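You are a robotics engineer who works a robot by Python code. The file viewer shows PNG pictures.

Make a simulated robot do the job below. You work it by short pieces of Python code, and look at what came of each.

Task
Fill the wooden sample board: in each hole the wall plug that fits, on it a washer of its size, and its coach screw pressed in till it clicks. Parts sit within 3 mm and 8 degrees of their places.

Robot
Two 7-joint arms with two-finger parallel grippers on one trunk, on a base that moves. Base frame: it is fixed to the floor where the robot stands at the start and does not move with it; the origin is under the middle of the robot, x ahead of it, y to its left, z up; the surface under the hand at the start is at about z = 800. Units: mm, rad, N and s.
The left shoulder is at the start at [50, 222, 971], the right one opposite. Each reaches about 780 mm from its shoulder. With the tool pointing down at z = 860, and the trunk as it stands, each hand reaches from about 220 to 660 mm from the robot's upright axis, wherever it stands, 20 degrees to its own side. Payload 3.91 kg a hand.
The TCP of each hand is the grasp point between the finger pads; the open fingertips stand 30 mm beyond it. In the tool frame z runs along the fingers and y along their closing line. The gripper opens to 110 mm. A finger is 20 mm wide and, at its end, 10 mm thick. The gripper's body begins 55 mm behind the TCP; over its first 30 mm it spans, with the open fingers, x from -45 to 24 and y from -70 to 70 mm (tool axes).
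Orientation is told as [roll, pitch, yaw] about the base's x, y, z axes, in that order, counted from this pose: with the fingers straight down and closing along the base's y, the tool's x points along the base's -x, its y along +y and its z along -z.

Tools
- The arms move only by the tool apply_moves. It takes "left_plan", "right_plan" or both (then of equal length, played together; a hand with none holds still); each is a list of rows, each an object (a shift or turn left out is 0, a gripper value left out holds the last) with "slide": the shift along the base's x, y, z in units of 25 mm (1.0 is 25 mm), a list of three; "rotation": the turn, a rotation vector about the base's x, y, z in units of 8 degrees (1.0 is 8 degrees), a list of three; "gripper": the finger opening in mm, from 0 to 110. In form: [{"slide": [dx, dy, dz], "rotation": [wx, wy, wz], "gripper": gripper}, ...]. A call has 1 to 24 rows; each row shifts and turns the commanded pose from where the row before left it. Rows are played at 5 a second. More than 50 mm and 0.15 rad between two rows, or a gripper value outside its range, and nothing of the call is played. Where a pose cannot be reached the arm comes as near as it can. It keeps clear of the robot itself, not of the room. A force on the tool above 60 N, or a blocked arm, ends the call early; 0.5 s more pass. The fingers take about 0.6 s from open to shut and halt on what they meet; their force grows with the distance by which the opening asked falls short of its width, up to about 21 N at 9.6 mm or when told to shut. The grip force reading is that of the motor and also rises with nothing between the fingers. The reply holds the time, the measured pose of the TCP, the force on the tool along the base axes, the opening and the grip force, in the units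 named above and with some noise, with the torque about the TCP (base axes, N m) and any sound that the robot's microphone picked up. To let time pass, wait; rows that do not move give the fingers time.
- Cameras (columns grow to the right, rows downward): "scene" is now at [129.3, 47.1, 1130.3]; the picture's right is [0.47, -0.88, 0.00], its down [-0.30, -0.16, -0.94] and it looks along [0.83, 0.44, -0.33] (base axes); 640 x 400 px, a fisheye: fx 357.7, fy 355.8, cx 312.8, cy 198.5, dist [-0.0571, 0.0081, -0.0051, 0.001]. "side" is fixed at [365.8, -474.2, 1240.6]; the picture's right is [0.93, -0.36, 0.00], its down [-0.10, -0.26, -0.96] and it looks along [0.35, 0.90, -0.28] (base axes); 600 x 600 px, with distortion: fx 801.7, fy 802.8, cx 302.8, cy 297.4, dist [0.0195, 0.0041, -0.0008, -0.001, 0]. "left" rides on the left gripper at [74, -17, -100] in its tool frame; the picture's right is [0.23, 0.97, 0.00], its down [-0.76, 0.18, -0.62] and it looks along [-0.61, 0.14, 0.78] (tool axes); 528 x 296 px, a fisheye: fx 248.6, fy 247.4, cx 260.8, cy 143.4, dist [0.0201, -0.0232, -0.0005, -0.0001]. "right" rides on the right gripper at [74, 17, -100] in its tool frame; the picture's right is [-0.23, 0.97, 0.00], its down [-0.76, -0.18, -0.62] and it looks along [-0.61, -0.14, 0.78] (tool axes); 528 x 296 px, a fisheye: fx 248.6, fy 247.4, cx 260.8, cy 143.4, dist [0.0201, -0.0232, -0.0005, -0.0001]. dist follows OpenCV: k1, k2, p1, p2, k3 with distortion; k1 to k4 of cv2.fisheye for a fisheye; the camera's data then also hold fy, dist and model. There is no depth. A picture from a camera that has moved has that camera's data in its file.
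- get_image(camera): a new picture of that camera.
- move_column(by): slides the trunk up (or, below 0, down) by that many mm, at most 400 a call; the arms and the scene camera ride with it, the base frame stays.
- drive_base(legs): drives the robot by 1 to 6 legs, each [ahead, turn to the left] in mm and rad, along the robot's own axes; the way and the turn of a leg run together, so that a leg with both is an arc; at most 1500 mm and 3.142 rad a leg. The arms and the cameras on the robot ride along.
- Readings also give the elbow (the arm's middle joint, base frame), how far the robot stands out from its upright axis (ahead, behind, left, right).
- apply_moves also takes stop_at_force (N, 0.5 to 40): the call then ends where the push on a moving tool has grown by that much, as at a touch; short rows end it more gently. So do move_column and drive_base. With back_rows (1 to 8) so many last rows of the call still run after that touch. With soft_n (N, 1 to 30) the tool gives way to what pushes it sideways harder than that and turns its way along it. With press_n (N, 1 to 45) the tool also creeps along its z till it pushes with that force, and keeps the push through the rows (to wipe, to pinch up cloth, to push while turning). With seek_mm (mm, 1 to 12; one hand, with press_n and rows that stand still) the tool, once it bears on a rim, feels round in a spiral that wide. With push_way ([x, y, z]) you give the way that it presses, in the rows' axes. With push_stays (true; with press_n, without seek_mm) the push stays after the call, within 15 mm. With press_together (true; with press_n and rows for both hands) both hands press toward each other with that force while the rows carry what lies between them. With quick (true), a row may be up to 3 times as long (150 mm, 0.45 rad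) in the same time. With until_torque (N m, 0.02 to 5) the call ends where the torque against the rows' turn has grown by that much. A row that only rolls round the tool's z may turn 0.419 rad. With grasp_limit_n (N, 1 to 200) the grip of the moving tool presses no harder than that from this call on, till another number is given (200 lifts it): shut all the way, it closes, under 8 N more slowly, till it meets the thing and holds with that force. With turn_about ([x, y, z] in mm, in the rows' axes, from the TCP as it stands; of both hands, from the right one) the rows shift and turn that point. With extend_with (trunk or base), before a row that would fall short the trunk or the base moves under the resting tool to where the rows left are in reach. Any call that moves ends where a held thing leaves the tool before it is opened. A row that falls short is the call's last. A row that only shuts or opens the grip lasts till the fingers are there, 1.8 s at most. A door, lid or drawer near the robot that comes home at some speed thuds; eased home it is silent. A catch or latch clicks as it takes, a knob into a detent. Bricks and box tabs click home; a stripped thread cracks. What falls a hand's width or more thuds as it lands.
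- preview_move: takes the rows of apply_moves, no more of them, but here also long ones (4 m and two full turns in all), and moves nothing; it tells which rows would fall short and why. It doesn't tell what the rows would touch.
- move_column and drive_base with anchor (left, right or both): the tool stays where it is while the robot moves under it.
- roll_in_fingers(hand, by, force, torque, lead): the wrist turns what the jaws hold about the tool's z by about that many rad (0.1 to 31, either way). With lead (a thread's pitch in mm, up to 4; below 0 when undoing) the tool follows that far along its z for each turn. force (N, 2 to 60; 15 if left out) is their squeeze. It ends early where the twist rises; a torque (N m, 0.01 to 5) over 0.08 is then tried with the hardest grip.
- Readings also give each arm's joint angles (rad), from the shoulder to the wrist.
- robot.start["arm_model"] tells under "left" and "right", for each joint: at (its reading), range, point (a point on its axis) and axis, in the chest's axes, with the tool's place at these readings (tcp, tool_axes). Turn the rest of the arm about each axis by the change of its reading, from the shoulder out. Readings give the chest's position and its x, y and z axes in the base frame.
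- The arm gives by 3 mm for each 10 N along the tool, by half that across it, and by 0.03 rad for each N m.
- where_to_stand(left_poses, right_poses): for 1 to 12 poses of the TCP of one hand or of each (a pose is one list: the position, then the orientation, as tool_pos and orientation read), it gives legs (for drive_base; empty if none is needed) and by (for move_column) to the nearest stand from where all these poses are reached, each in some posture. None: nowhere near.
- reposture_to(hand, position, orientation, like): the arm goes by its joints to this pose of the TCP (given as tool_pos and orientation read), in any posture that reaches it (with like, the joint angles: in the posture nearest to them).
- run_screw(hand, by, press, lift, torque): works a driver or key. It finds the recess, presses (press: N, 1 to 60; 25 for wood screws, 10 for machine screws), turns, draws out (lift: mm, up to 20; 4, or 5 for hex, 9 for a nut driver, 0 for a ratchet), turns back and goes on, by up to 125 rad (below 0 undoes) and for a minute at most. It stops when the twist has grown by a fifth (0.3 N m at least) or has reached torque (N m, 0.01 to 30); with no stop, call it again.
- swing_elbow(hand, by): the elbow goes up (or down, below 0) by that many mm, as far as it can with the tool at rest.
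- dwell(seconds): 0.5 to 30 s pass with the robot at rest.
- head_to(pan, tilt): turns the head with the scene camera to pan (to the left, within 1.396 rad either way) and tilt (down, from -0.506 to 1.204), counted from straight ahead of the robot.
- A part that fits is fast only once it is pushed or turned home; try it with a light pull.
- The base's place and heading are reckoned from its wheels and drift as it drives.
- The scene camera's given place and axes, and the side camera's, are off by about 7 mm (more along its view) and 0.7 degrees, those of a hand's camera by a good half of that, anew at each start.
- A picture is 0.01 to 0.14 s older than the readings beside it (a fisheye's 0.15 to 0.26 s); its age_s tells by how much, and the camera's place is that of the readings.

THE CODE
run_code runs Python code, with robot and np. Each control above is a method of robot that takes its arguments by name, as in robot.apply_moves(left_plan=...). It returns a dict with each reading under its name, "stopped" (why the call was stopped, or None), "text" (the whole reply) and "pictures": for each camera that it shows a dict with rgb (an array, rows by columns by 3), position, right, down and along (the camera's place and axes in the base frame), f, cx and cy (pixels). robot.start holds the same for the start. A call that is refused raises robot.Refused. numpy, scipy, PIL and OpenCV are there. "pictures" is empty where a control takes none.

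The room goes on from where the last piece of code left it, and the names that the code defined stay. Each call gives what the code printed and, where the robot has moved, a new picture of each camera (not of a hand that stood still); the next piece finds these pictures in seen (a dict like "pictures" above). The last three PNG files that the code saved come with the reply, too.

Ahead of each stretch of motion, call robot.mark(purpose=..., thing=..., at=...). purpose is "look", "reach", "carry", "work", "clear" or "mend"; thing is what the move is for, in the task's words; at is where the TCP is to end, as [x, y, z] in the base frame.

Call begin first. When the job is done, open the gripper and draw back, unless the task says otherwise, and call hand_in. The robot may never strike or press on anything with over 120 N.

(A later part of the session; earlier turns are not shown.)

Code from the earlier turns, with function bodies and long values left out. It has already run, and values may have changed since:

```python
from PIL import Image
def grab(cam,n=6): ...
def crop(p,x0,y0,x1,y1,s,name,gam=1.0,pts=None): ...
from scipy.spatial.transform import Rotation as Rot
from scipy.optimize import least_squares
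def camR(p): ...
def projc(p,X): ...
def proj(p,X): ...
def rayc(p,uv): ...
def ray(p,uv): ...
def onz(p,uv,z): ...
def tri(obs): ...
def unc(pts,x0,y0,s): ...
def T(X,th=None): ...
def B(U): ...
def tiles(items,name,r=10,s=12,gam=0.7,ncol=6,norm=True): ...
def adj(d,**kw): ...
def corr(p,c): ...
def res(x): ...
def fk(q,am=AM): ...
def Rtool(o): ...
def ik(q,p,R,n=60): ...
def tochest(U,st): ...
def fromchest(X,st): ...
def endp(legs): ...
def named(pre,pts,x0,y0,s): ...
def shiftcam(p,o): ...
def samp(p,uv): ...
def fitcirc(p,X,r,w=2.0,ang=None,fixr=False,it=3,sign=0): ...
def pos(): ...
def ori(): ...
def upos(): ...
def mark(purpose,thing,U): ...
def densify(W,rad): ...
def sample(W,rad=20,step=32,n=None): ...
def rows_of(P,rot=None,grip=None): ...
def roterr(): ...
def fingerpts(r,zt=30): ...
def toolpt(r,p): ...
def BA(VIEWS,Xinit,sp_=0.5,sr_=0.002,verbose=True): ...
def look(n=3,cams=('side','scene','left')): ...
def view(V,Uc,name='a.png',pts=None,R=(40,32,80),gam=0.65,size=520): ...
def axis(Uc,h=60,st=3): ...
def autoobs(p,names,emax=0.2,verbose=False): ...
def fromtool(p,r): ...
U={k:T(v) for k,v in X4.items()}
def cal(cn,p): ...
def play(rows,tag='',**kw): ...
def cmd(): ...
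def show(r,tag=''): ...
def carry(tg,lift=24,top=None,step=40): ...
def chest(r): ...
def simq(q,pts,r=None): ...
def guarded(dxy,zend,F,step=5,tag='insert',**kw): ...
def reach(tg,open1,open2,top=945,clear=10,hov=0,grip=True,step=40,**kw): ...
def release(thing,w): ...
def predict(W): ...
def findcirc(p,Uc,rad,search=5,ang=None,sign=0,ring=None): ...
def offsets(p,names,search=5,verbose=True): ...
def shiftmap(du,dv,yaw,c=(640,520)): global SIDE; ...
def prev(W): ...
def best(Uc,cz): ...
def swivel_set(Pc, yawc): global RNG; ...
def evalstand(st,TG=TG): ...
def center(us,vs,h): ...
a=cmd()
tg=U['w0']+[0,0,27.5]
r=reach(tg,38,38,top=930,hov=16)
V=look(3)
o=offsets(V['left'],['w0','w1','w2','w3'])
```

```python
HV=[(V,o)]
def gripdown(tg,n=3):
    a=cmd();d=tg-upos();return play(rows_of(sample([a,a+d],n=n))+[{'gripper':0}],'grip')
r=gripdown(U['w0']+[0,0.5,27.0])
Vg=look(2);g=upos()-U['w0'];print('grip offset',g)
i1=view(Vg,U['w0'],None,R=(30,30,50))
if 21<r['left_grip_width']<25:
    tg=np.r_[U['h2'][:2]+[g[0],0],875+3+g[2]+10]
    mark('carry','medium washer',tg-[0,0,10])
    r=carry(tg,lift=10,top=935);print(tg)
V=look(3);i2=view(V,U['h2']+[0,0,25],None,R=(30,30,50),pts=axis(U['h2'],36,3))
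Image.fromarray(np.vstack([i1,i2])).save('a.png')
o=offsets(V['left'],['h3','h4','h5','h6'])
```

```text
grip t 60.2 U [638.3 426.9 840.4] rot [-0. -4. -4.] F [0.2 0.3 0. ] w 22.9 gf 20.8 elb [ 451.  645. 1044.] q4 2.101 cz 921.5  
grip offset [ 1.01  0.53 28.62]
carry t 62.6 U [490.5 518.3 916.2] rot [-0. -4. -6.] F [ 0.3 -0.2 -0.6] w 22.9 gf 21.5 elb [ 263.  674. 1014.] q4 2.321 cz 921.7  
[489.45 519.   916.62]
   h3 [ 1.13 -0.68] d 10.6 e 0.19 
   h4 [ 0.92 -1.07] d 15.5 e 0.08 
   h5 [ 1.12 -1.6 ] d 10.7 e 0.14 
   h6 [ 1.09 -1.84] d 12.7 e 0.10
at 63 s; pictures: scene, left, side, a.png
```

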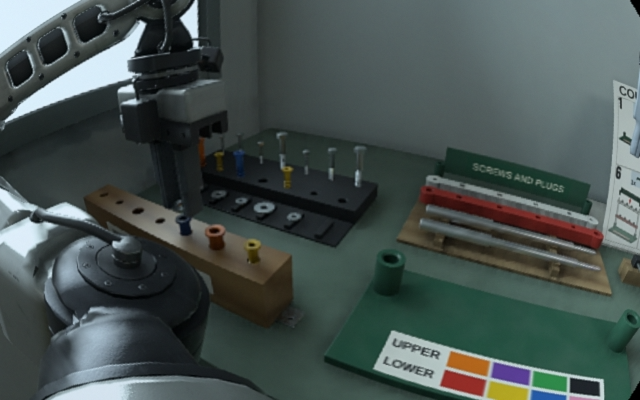

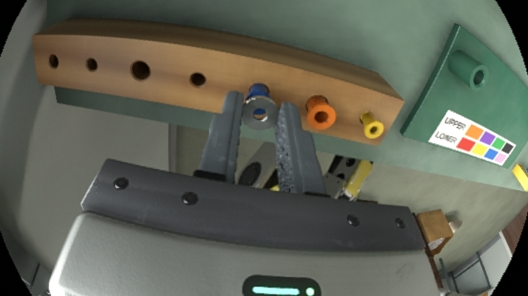

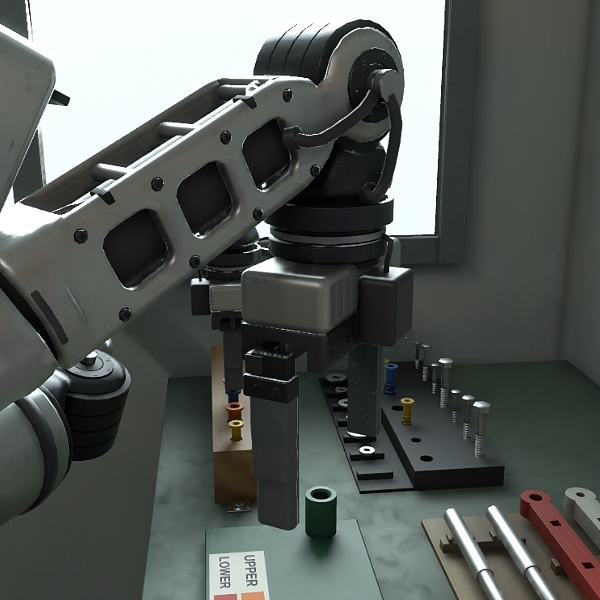

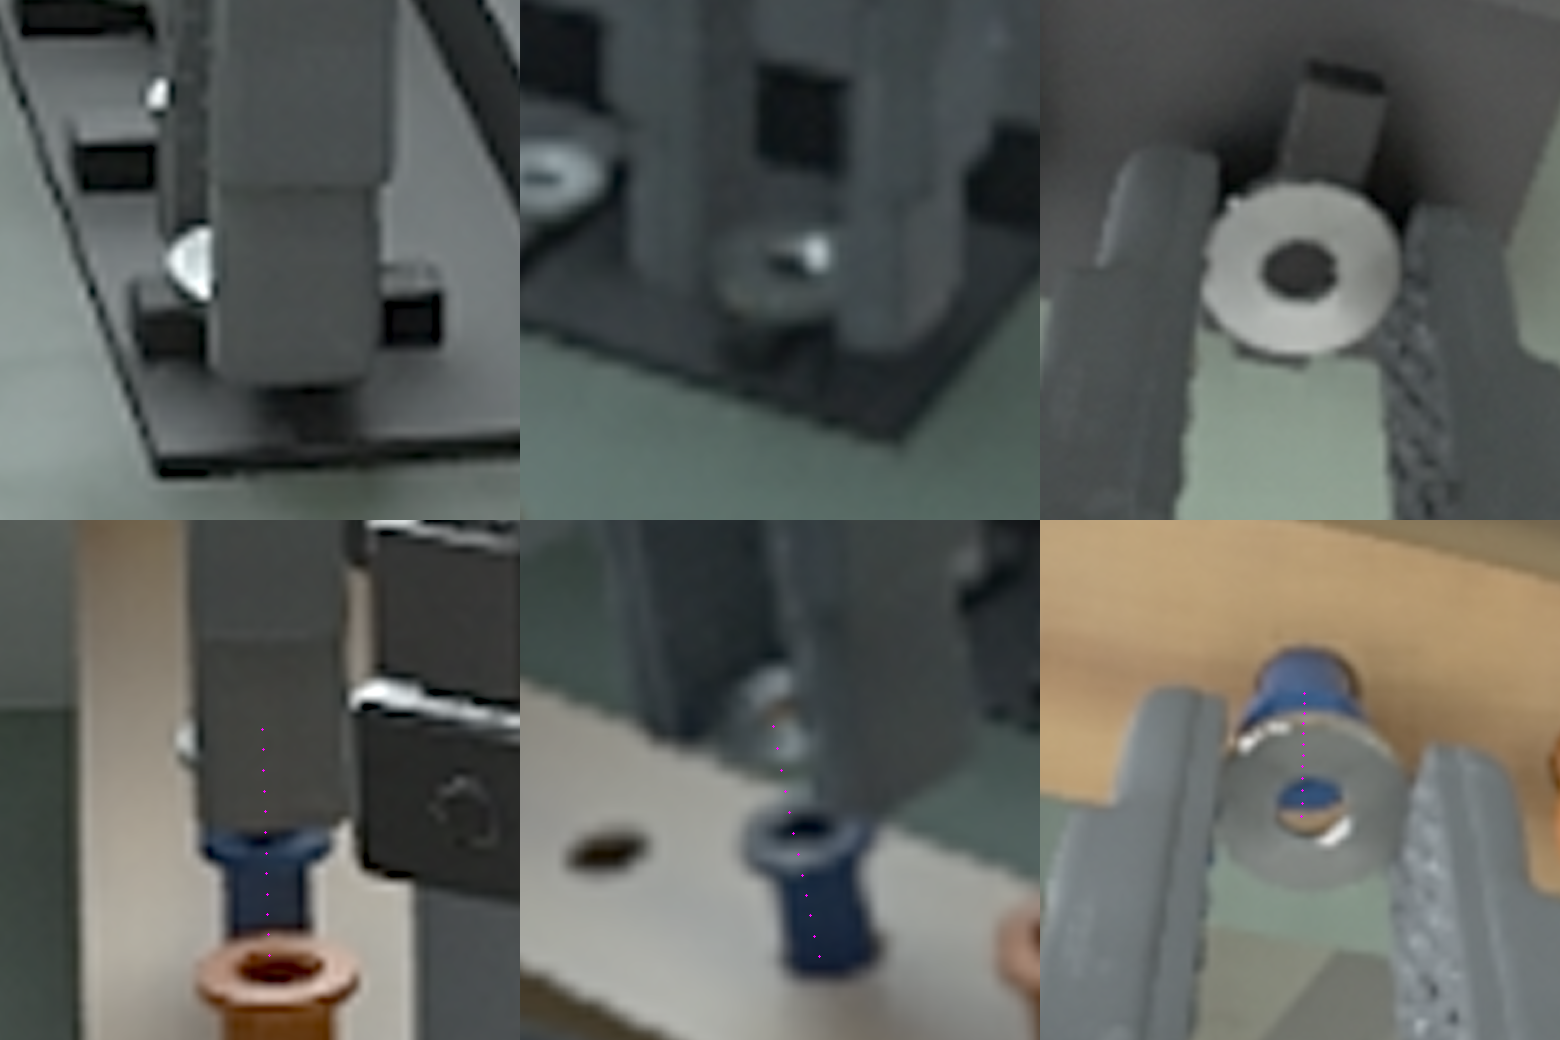

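```python
def register(p,o,verbose=True):
    ks=list(o);uv=proj(p,B(np.array([o[k] for k in ks])));X=B(np.array([U[k] for k in ks]))
    def mk(x):
        q=dict(p);q['position']=p['position']+B(x[:3]);R=Rot.from_rotvec(B(x[3:6])).as_matrix()
        for k in ['right','down','along']:q[k]=R@p[k]
        return q
    s=least_squares(lambda x:np.r_[((proj(mk(x),X)-uv)/0.25).ravel(),x[:3]/2.0,x[3:]/0.004],np.zeros(6),x_scale=[1,1,1,.003,.003,.003],loss='soft_l1')
    if verbose: print('  reg',ks,s.x[:3],(s.x[3:]*1000).round(),'rms px %.2f'%(0.25*np.sqrt(np.mean(s.fun[:-6]**2))))
    return mk(s.x)
def incam(p,Uc): return (B(Uc)-p['position'])@camR(p)
def outcam(p,Xc): return T(camR(p)@Xc+p['position'])
pg=register(Vg['left'],offsets(Vg['left'],['w1','w2','w3','w4'],verbose=False))
Y,rr,e=findcirc(pg,U['w0'],12.1,3);print(Y-U['w0'],rr,e);Xc=incam(pg,Y)
ph=register(V['left'],o);Yh=outcam(ph,Xc);print('washer rel. hole',Yh-U['h2'])
Y2,rr,e=findcirc(ph,Yh,12.1,2);print(Y2-U['h2'],rr,e)
r=guarded([0.2,0.6],902,3,step=3,tag='set')
V=look(3);view(V,U['h2']+[0,0,20],R=(30,30,50),pts=axis(U['h2'],24,3))
ph=register(V['left'],offsets(V['left'],['h3','h4','h5','h6'],verbose=False));Yh=outcam(ph,Xc);print('washer rel. hole',Yh-U['h2'],findcirc(ph,np.r_[Yh[:2],878],12.1,2)[0]-U['h2'])
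```

```text
reg ['w1', 'w2', 'w3', 'w4'] [-0.04 -0.1  -1.98] [-2. -0.  1.] rms px 0.14
[-0.17 -0.14  0.  ] 11.990694409869649 0.21750914940397437
  reg ['h3', 'h4', 'h5', 'h6'] [-0.31  0.37  1.32] [ 0.  1. -0.] rms px 0.08
washer rel. hole [ 0.42 -0.52 33.97]
[ 0.8  -0.46 33.97] 12.32781036995002 0.2717547362979924
set t 64.3 U [490.  518.7 905.1] rot [-0. -4. -4.] F [-0.2  1.1  1.7] w 22.9 gf 20.8 elb [ 259.  678. 1012.] q4 2.347 cz 921.6 STOP:stopped in row 5 (left hand): the force on the tool changed by as much as was asked; the commanded pose now li 
  reg ['h3', 'h4', 'h5', 'h6'] [ 0.24  1.76 -0.32] [-0. -0. -1.] rms px 0.07
washer rel. hole [ 0.64  1.24 21.17] [ 0.84  1.2  21.05]
at 64 s; pictures: scene, left, side, a.png
```

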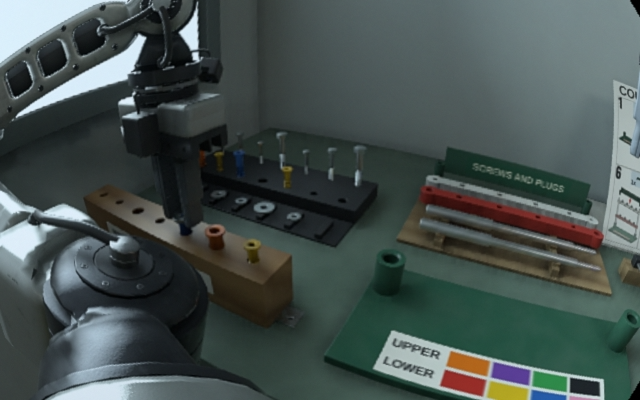

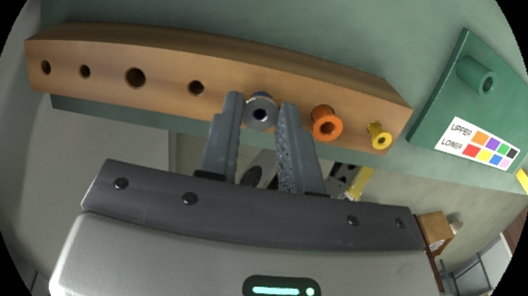

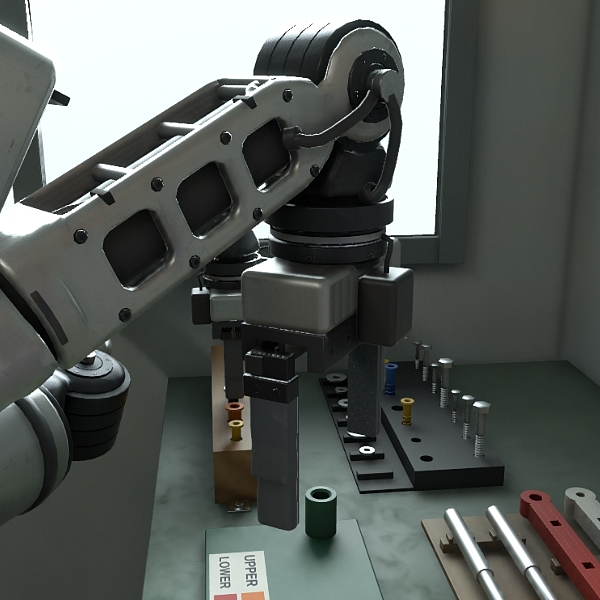

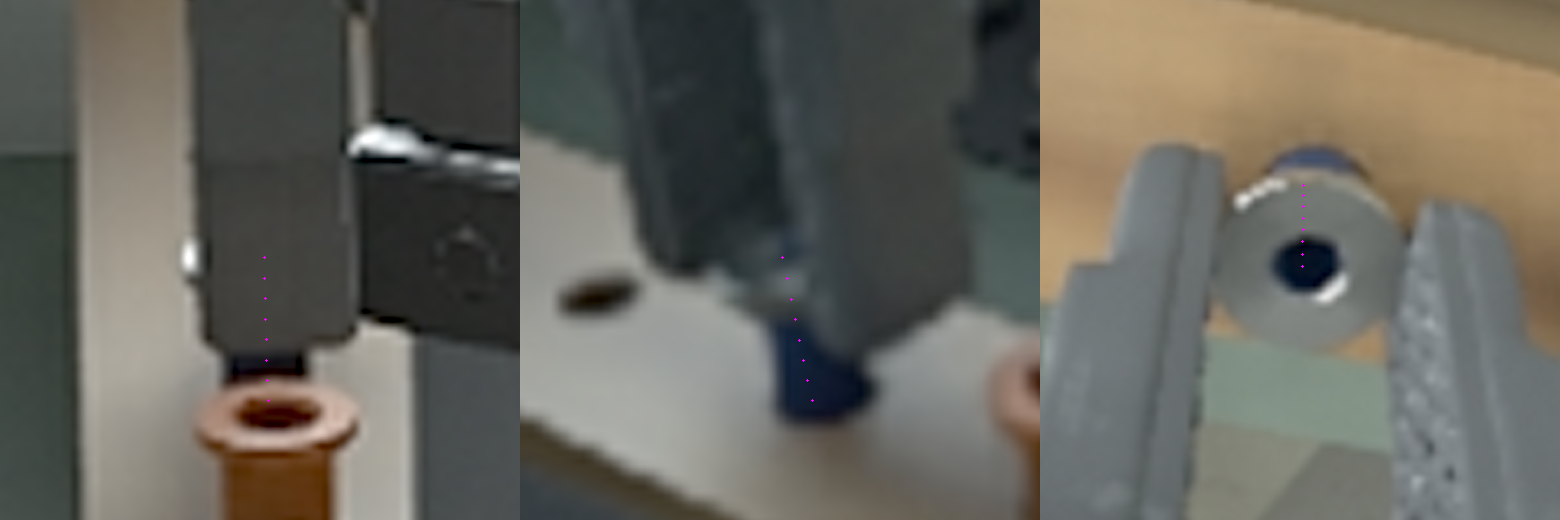

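```python
release('medium washer',36)
for i in range(7): print(U['s%d'%i])
tg=U['s1']+[0,0,27.5]
mark('reach','medium coach screw',tg)
r=reach(tg,36,28,top=945,hov=14);print(tg)
V=look(3);view(V,U['s1'],R=(30,30,50),pts=[U['s1']]);
crop(V['left'],0,0,528,190,3,'b.png',0.7,proj(V['left'],B(np.array([U[a+str(i)] for a in 'ws' for i in range(7)]+[U['p2'],U['p4']]))))
view(V,U['h2']+[0,0,20],'c.png',R=(30,30,50),pts=axis(U['h2'],24,3));
```

```text
release t 64.9 U [490.  518.7 905. ] rot [-0. -4. -4.] F [ 0.6 -0.  -0.8] w 36.1 gf 0.0 elb [ 259.  678. 1012.] q4 2.347 cz 921.7  {'left_mean force': [0.07, -0.17, -0.01]}
[758.3  425.95 882.81]
[758.53 471.96 871.39]
[758.47 518.76 859.96]
[758.73 564.85 882.26]
[759.02 611.49 859.06]
[759.22 656.65 869.67]
[759.14 702.49 858.5 ]
reach t 67.7 U [759.3 471.7 914.2] rot [ 2. -2. -4.] F [ 0.1  0.1 -0.7] w 28.0 gf 0.1 elb [ 497.  588. 1080.] q4 1.421 cz 921.7  
[758.53 471.96 898.89]
at 68 s; pictures: scene, left, side, a.png, b.png, c.png
```

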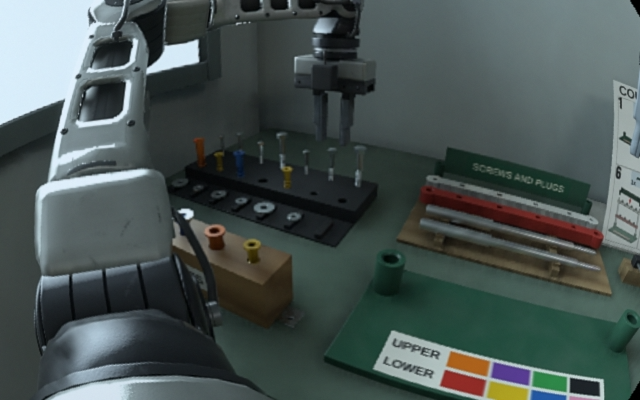

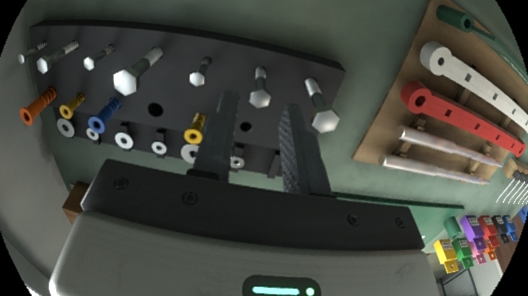

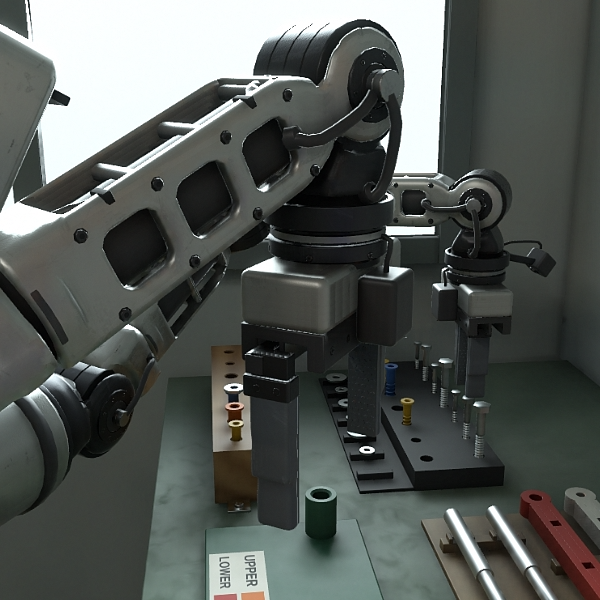

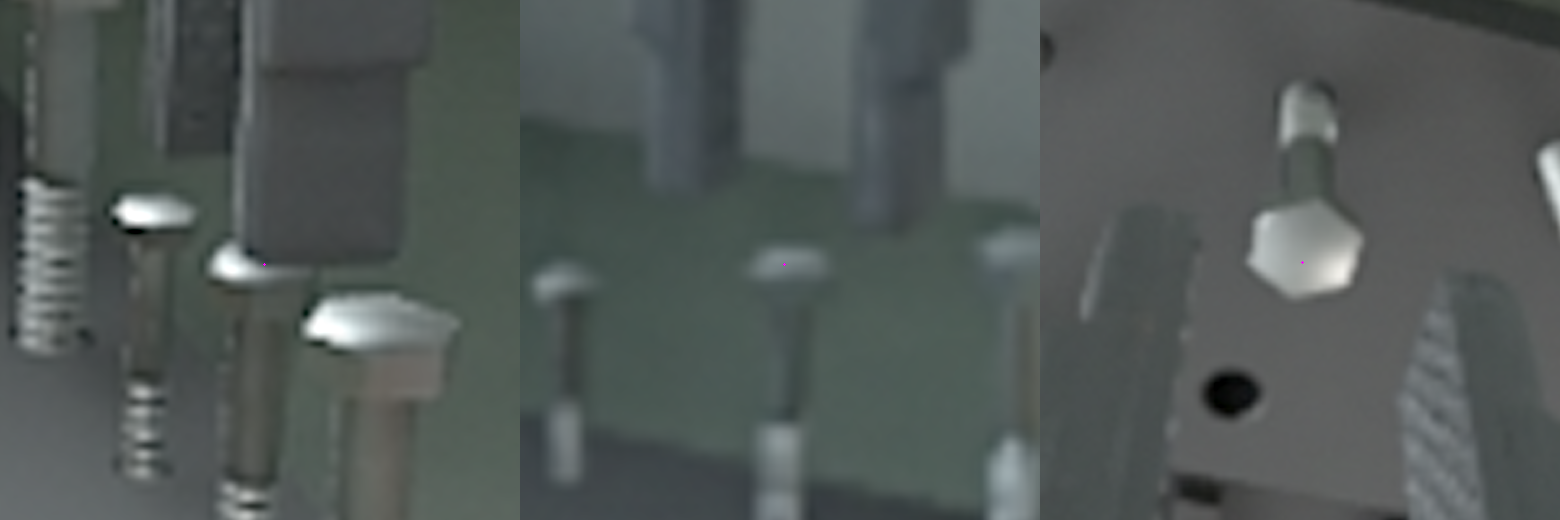

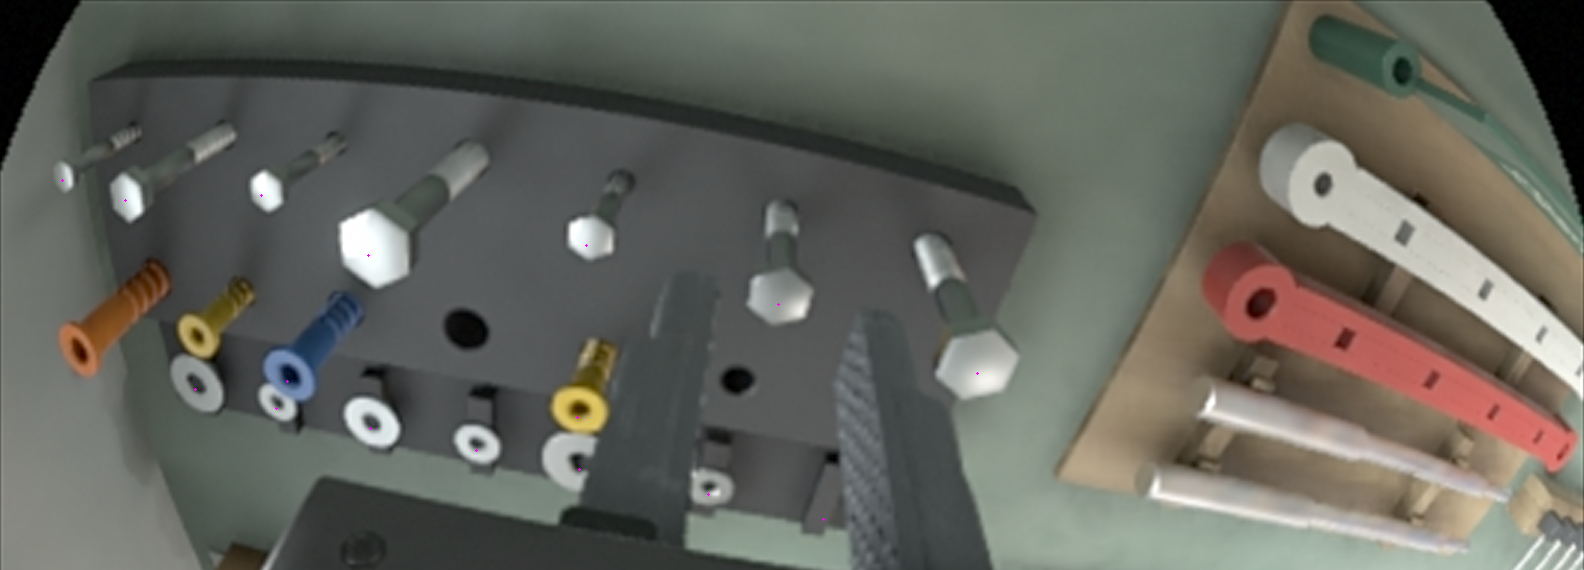

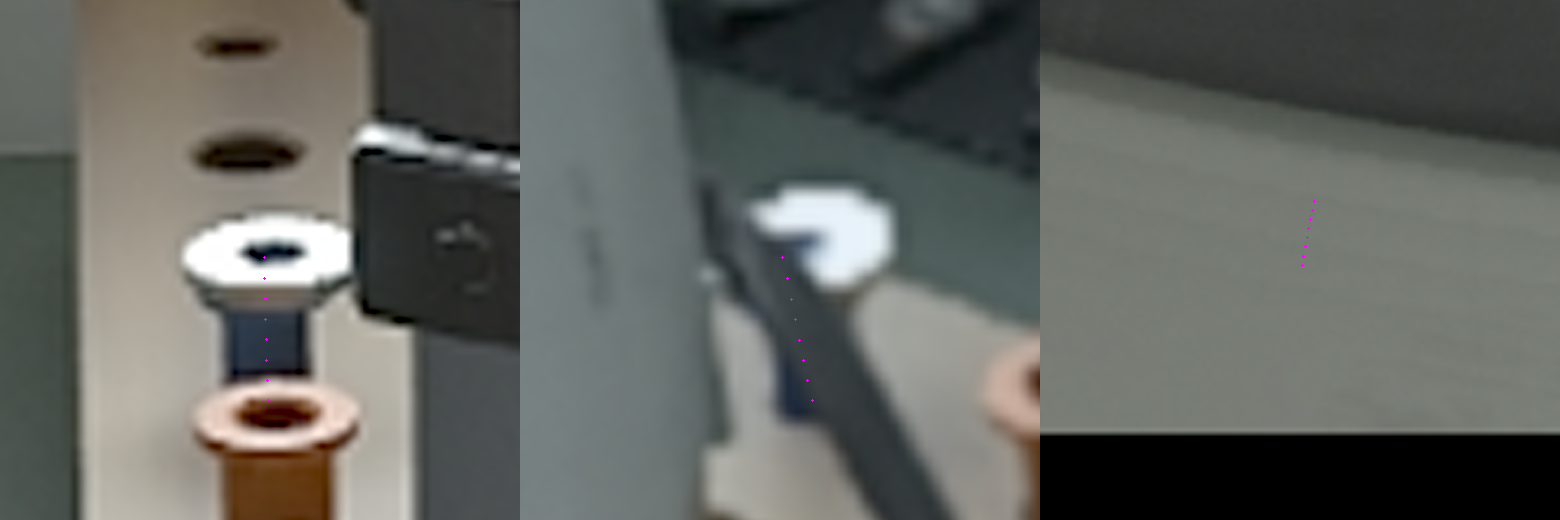

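```python
def gripto(tg,n=3):
    a=cmd();return play(rows_of(sample([a,tg],n=n))+[{'gripper':0}],'grip')
r=gripto(U['s1']+[0.3,0,26.7])
Vg=look(2);g=upos()-U['s1'];print('grip offset',g)
i1=view(Vg,U['s1'],None,R=(30,30,50))
if 10<r['left_grip_width']<16:
    tg=np.r_[U['h2'][:2]+[0.5,0.5],878+70.5+27+7]
    mark('carry','medium coach screw',np.r_[tg[:2],912])
    r=carry(tg,lift=24,top=tg[2]+8);print(tg,r['left_joint angles'])
V=look(4);i2=view(V,U['h2']+[0,0,55],None,R=(45,50,50),pts=axis(U['h2']+[0,0,21],81,5))
Image.fromarray(np.vstack([i1,i2])).save('a.png')
o=offsets(V['left'],['h3','h4','h5','h6'])
```

```text
grip t 69.1 U [759.4 471.3 898.4] rot [-0. -4. -4.] F [ 0.3 -0.4  0. ] w 13.8 gf 20.4 elb [ 501.  592. 1076.] q4 1.454 cz 921.7  
grip offset [ 0.86 -0.61 27.01]
carry t 72.4 U [489.1 518.8 983.4] rot [-0. -4. -4.] F [-0.4  0.5  0.1] w 13.8 gf 21.4 elb [ 279.  670. 1039.] q4 2.124 cz 921.2  
[488.94 519.5  982.5 ] [1.087, 2.428, -0.382, 2.124, -0.744, 2.0, 0.675]
   h3 [-0.1  -0.58] d 10.8 e 0.15 
   h4 [ 0.13 -0.7 ] d 15.8 e 0.08 
   h5 [ 0.28 -0.77] d 10.9 e 0.10 
   h6 [ 0.33 -0.71] d 13.0 e 0.09
at 72 s; pictures: scene, left, side, a.png
```

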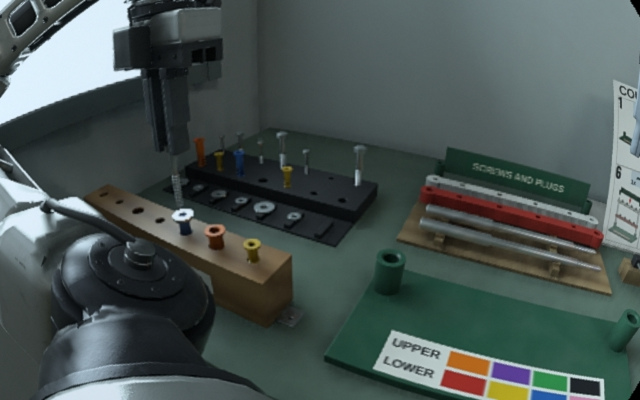

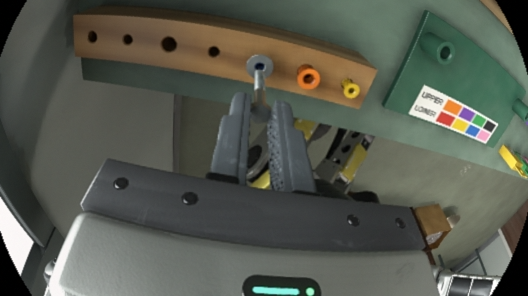

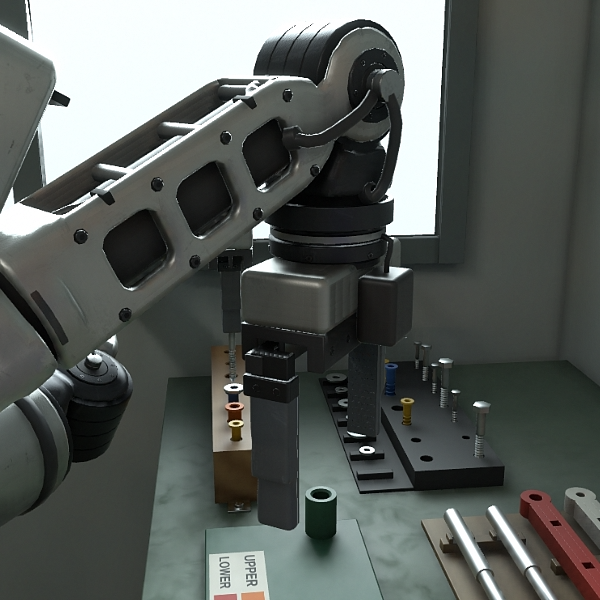

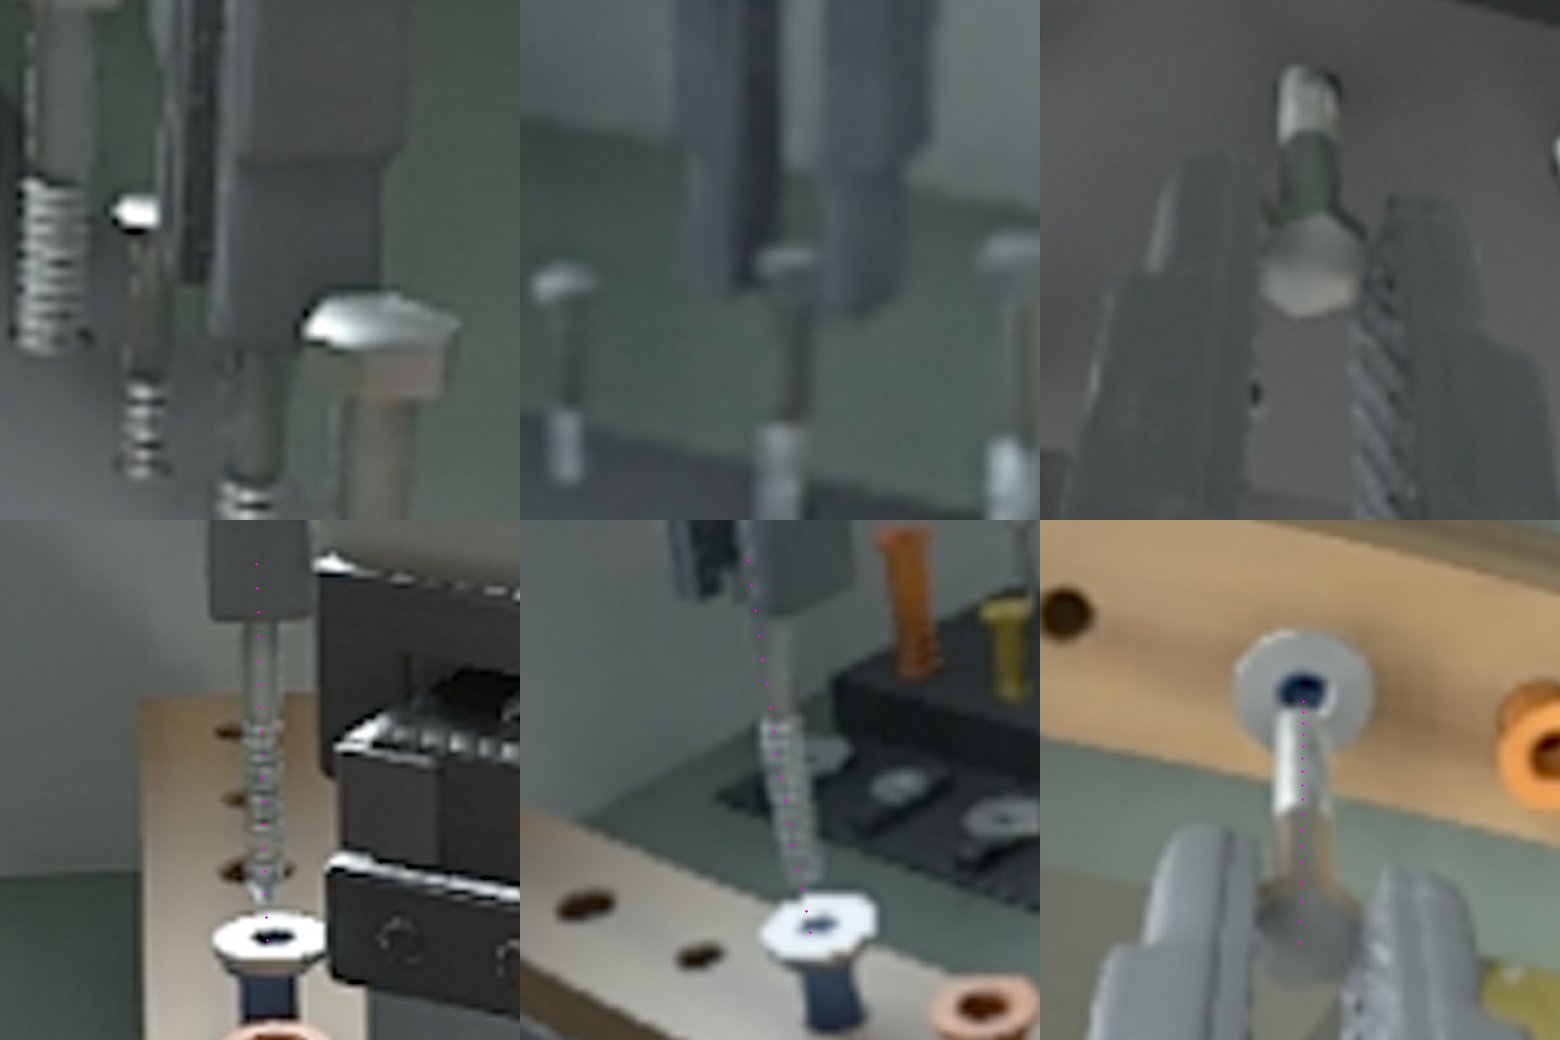

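```python
mark('work','medium coach screw',np.r_[U['h2'][:2],911])
r=guarded([0.4,0.2],904,7);print([l for l in r['text'].split('\n') if 'sound' in l or 'click' in l])
V=look(3);view(V,U['h2']+[0,0,25],R=(30,30,50),pts=axis(U['h2']+[0,0,21],21,5));
```

```text
insert t 74.2 U [489.3 519.2 962.9] rot [ 2. -4. -4.] F [ 0.1 -0.4 -0.9] w 13.8 gf 21.2 elb [ 277.  672. 1028.] q4 2.189 cz 921.1 STOP:stopped in row 6 (left hand): the force on the tool changed by as much as was asked; the commanded pose now li 
[]
at 74 s; pictures: scene, left, side, a.png
```

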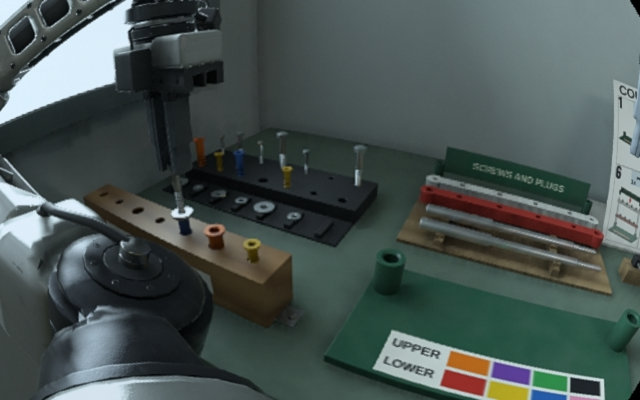

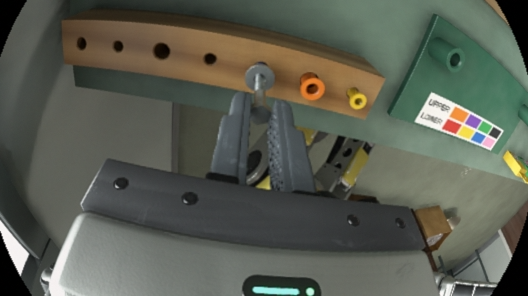

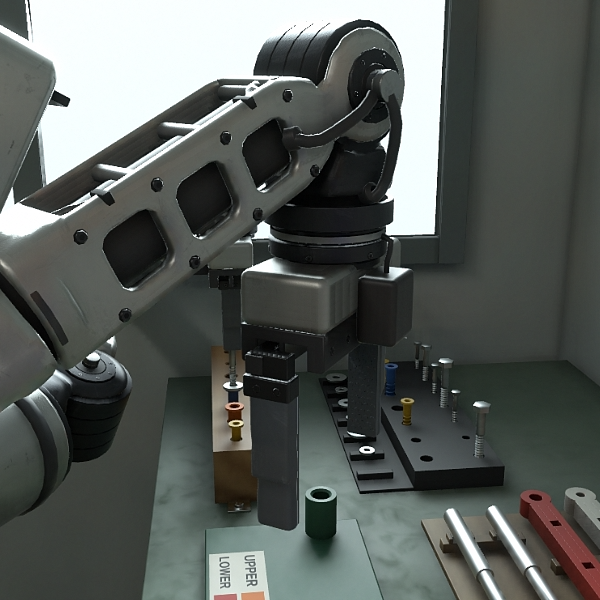

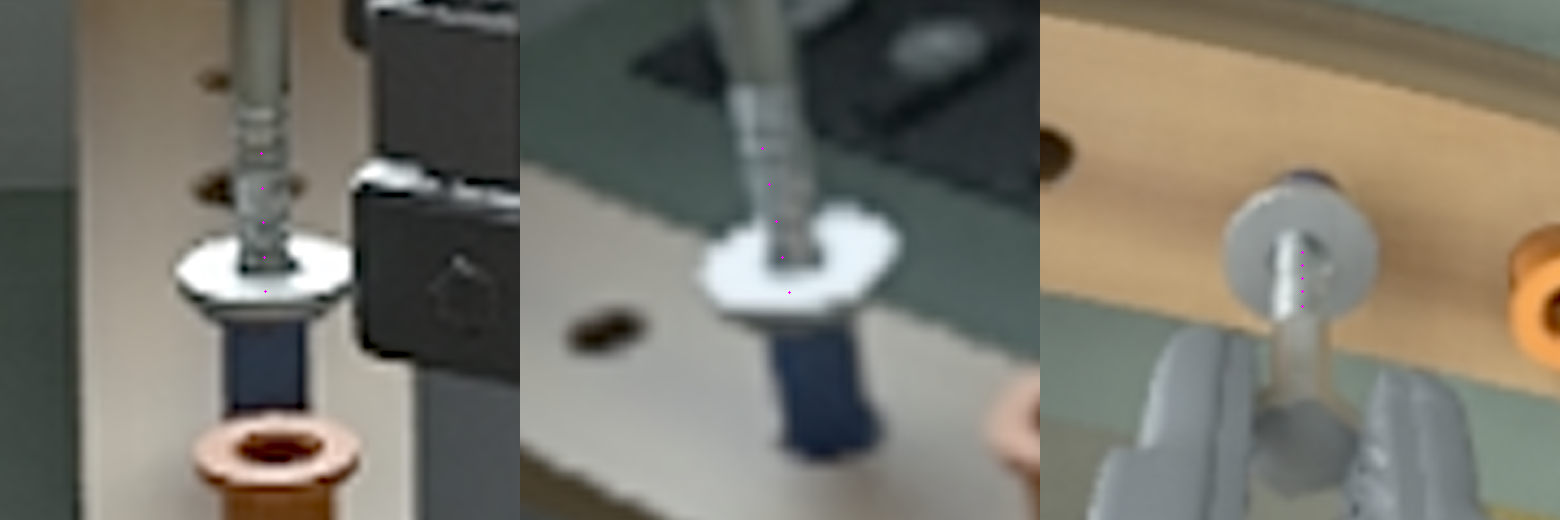

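```python
r=guarded([0,0],904,16);print([l for l in r['text'].split('\n') if 'sound' in l or 'click' in l])
V=look(3);view(V,U['h2']+[0,0,25],R=(30,30,50),pts=axis(U['h2']+[0,0,21],21,5));
```

```text
insert t 76.3 U [489.8 519.8 938.6] rot [-0. -4. -4.] F [0.1 0.2 2.7] w 13.9 gf 20.4 elb [ 272.  677. 1018.] q4 2.257 cz 921.3 STOP:stopped in row 8 (left hand): the force on the tool changed by as much as was asked; the commanded pose now li {'heard': 'snap'}
[]
at 76 s; pictures: scene, left, side, a.png
```

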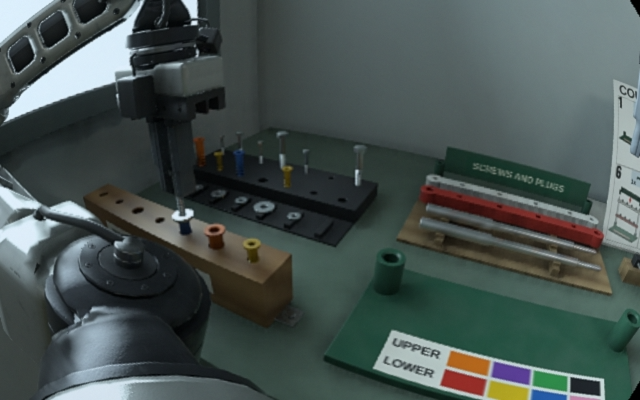

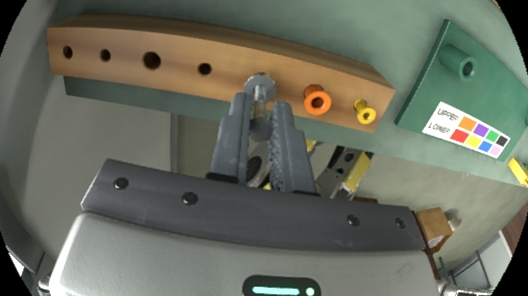

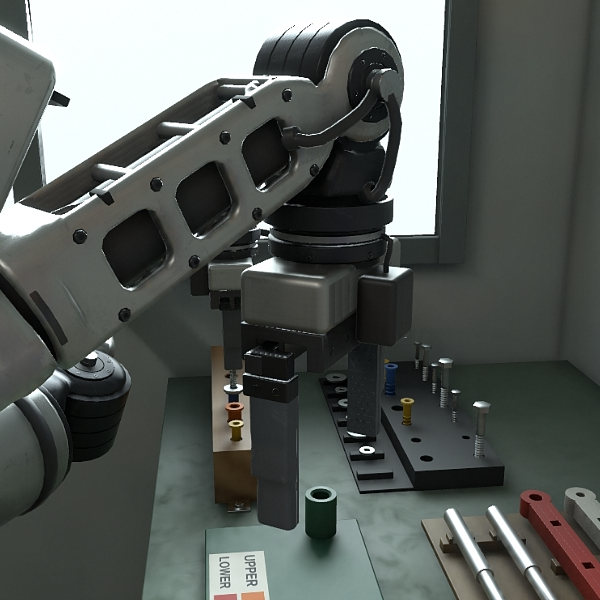

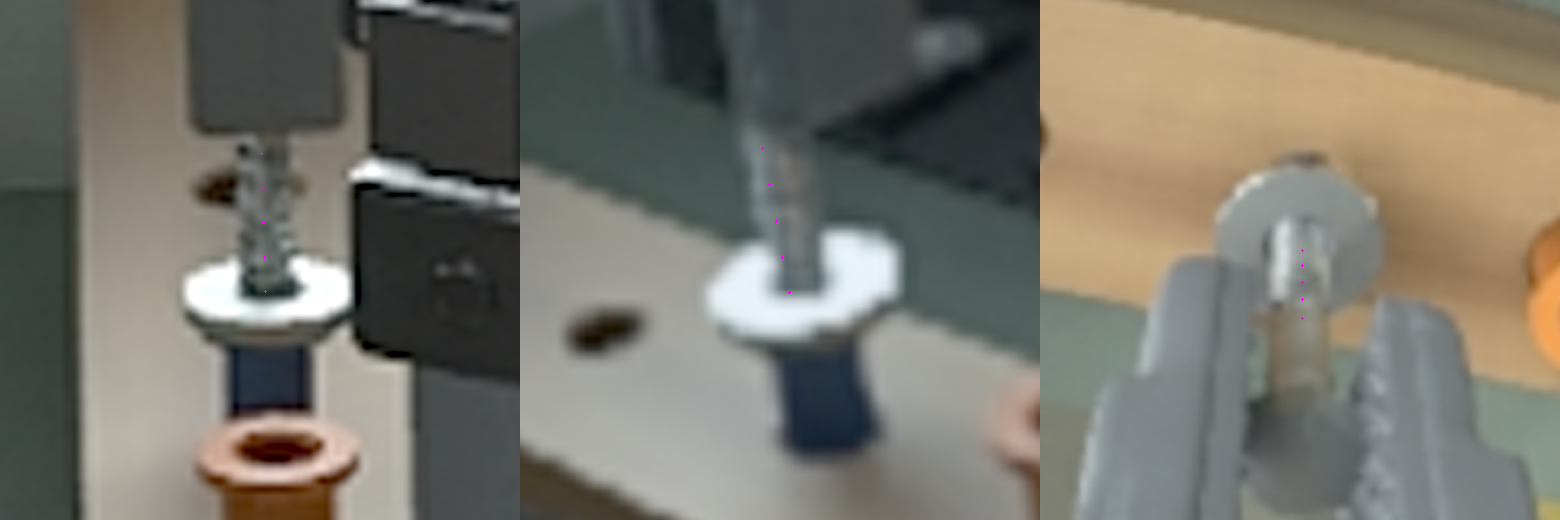

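```python
Vs=V
def onaxis(p,uv,Uc):
    d=T(ray(p,uv));c=T(p['position']);t=((Uc[:2]-c[:2])@d[:2])/(d[:2]@d[:2]);return c+t*d
mark('work','medium coach screw',upos()+[0,0,3])
a=cmd();r=play(rows_of(np.array([a,a+[0,0,2],a+[0,0,4]]))+[{},{}],'pull')
V=look(3)
Image.fromarray(np.vstack([view(Vs,U['h2']+[0,0,42],None,R=(36,40,40),pts=axis(U['h2']+[0,0,21],61,5)),view(V,U['h2']+[0,0,42],None,R=(36,40,40),pts=axis(U['h2']+[0,0,21],61,5))])).save('a.png')
```

```text
pull t 77.2 U [490.1 519.4 941.6] rot [-0. -4. -4.] F [-0.5 -0.  -0.1] w 13.6 gf 21.2 elb [ 274.  677. 1016.] q4 2.246 cz 921.5  {'left_mean force': [-0.12, -0.25, -0.92]}
at 77 s; pictures: scene, left, side, a.png
```

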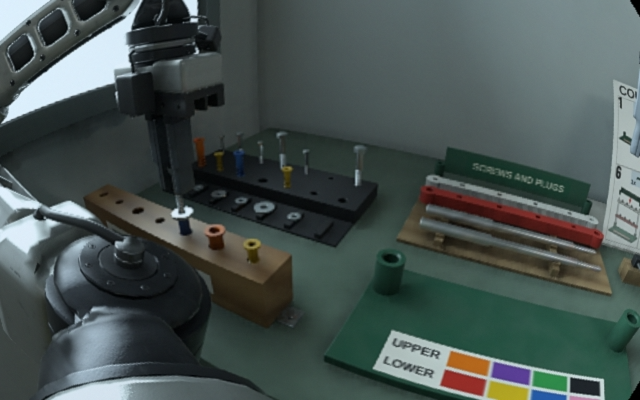

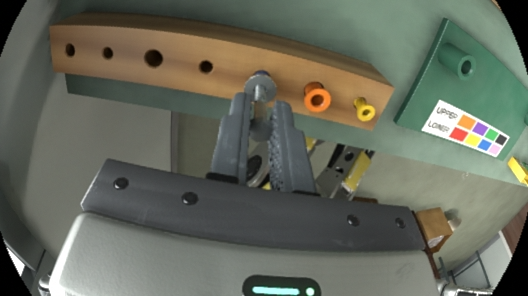

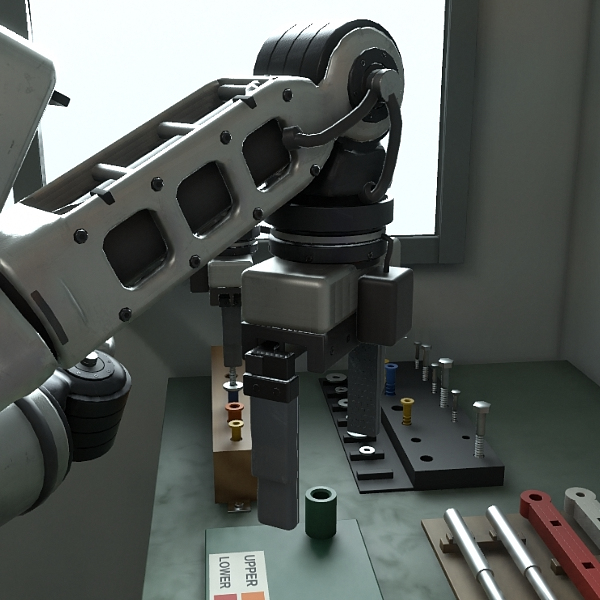

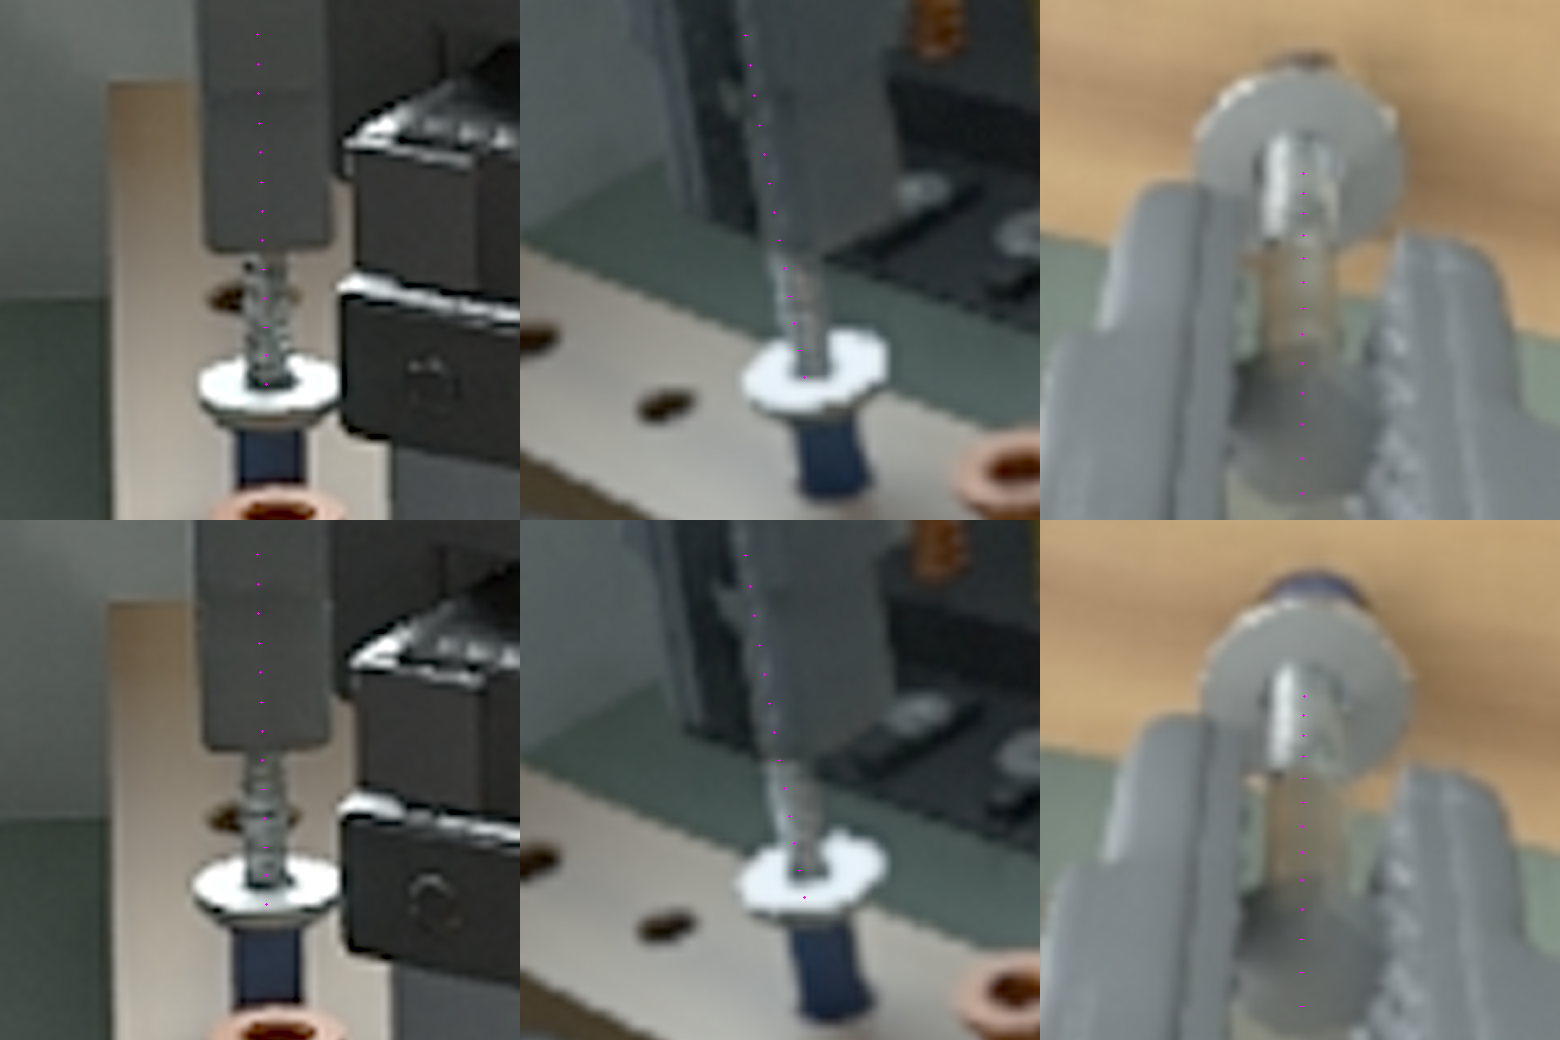

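```python
a=cmd();mark('work','medium coach screw',a-[0,0,4])
r=play(rows_of(np.array([a,a-[0,0,2.5],a-[0,0,4]])),'reseat')
release('medium coach screw',28)
def leave(tg,w,hov=14,rise=0,top=None,step=40):
    # out of the row along +u, then over to tg
    a=cmd();e=tg+[0,0,hov];top=max(a[2]+rise+8,e[2]+22) if top is None else top
    W=[a]+([a+[0,0,rise]] if rise else [])+[[a[0]+45,a[1],top],[tg[0],tg[1],max(min(top,e[2]+70),e[2]+22)],e]
    rad=([(rise*0.6,20)] if rise else [])+[(18,50),(70,50)]
    return play(rows_of(sample(W,rad=rad,step=step),grip={4:w} if w else None),'reach')
tg=U['w2']+[0,0,27.2]
mark('reach','large washer',tg)
r=leave(tg,38);print(tg)
V=look(3)
Image.fromarray(np.vstack([view(V,U['w2'],None,R=(30,30,70),pts=[U['w2']]),view(V,U['h2']+[0,0,42],None,R=(45,45,40),pts=axis(U['h2']+[0,0,21],61,5))])).save('a.png')
def tcp_true(p): 
    # TCP as the registered hand camera sees it
    return outcam(p,TCPc)
TCPc=incam(V['left'],upos())
o=offsets(V['left'],['w1','w2','w3','w4','w5']);ph=register(V['left'],o);print(tcp_true(ph),cmd())
```

```text
reseat t 77.9 U [489.3 518.1 938.7] rot [-0. -4. -4.] F [0.1 0.  2.8] w 13.6 gf 20.9 elb [ 276.  677. 1018.] q4 2.257 cz 921.6  
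release t 78.5 U [488.2 518.5 937.6] rot [-0. -4. -4.] F [-0.5  1.1 -0.5] w 27.6 gf 0.0 elb [ 276.  677. 1018.] q4 2.26 cz 921.5  {'left_mean force': [0.28, -0.21, 1.1]}
reach t 80.7 U [641.6 522.1 852.1] rot [-0. -2. -2.] F [0.  0.6 0.5] w 37.8 gf 0.1 elb [ 390.  668. 1042.] q4 1.983 cz 921.1  
[641.07 523.02 839.03]
   w1 [ 1.56 -0.27] d 18.0 e 0.08 
   w2 [ 1.31 -1.01] d 29.7 e 0.10 
   w3 [ 1.61 -1.39] d 17.9 e 0.07 
   w4 [ 1.43 -1.75] d 23.8 e 0.07 
   w5 [ 1.43 -2.35] d 17.9 e 0.04 
  reg ['w1', 'w2', 'w3', 'w4', 'w5'] [-0.53  1.15  1.53] [-0.  1. -0.] rms px 0.12
[640.95 523.26 853.69] [641.07 523.02 853.03]
at 81 s; pictures: scene, left, side, a.png
```

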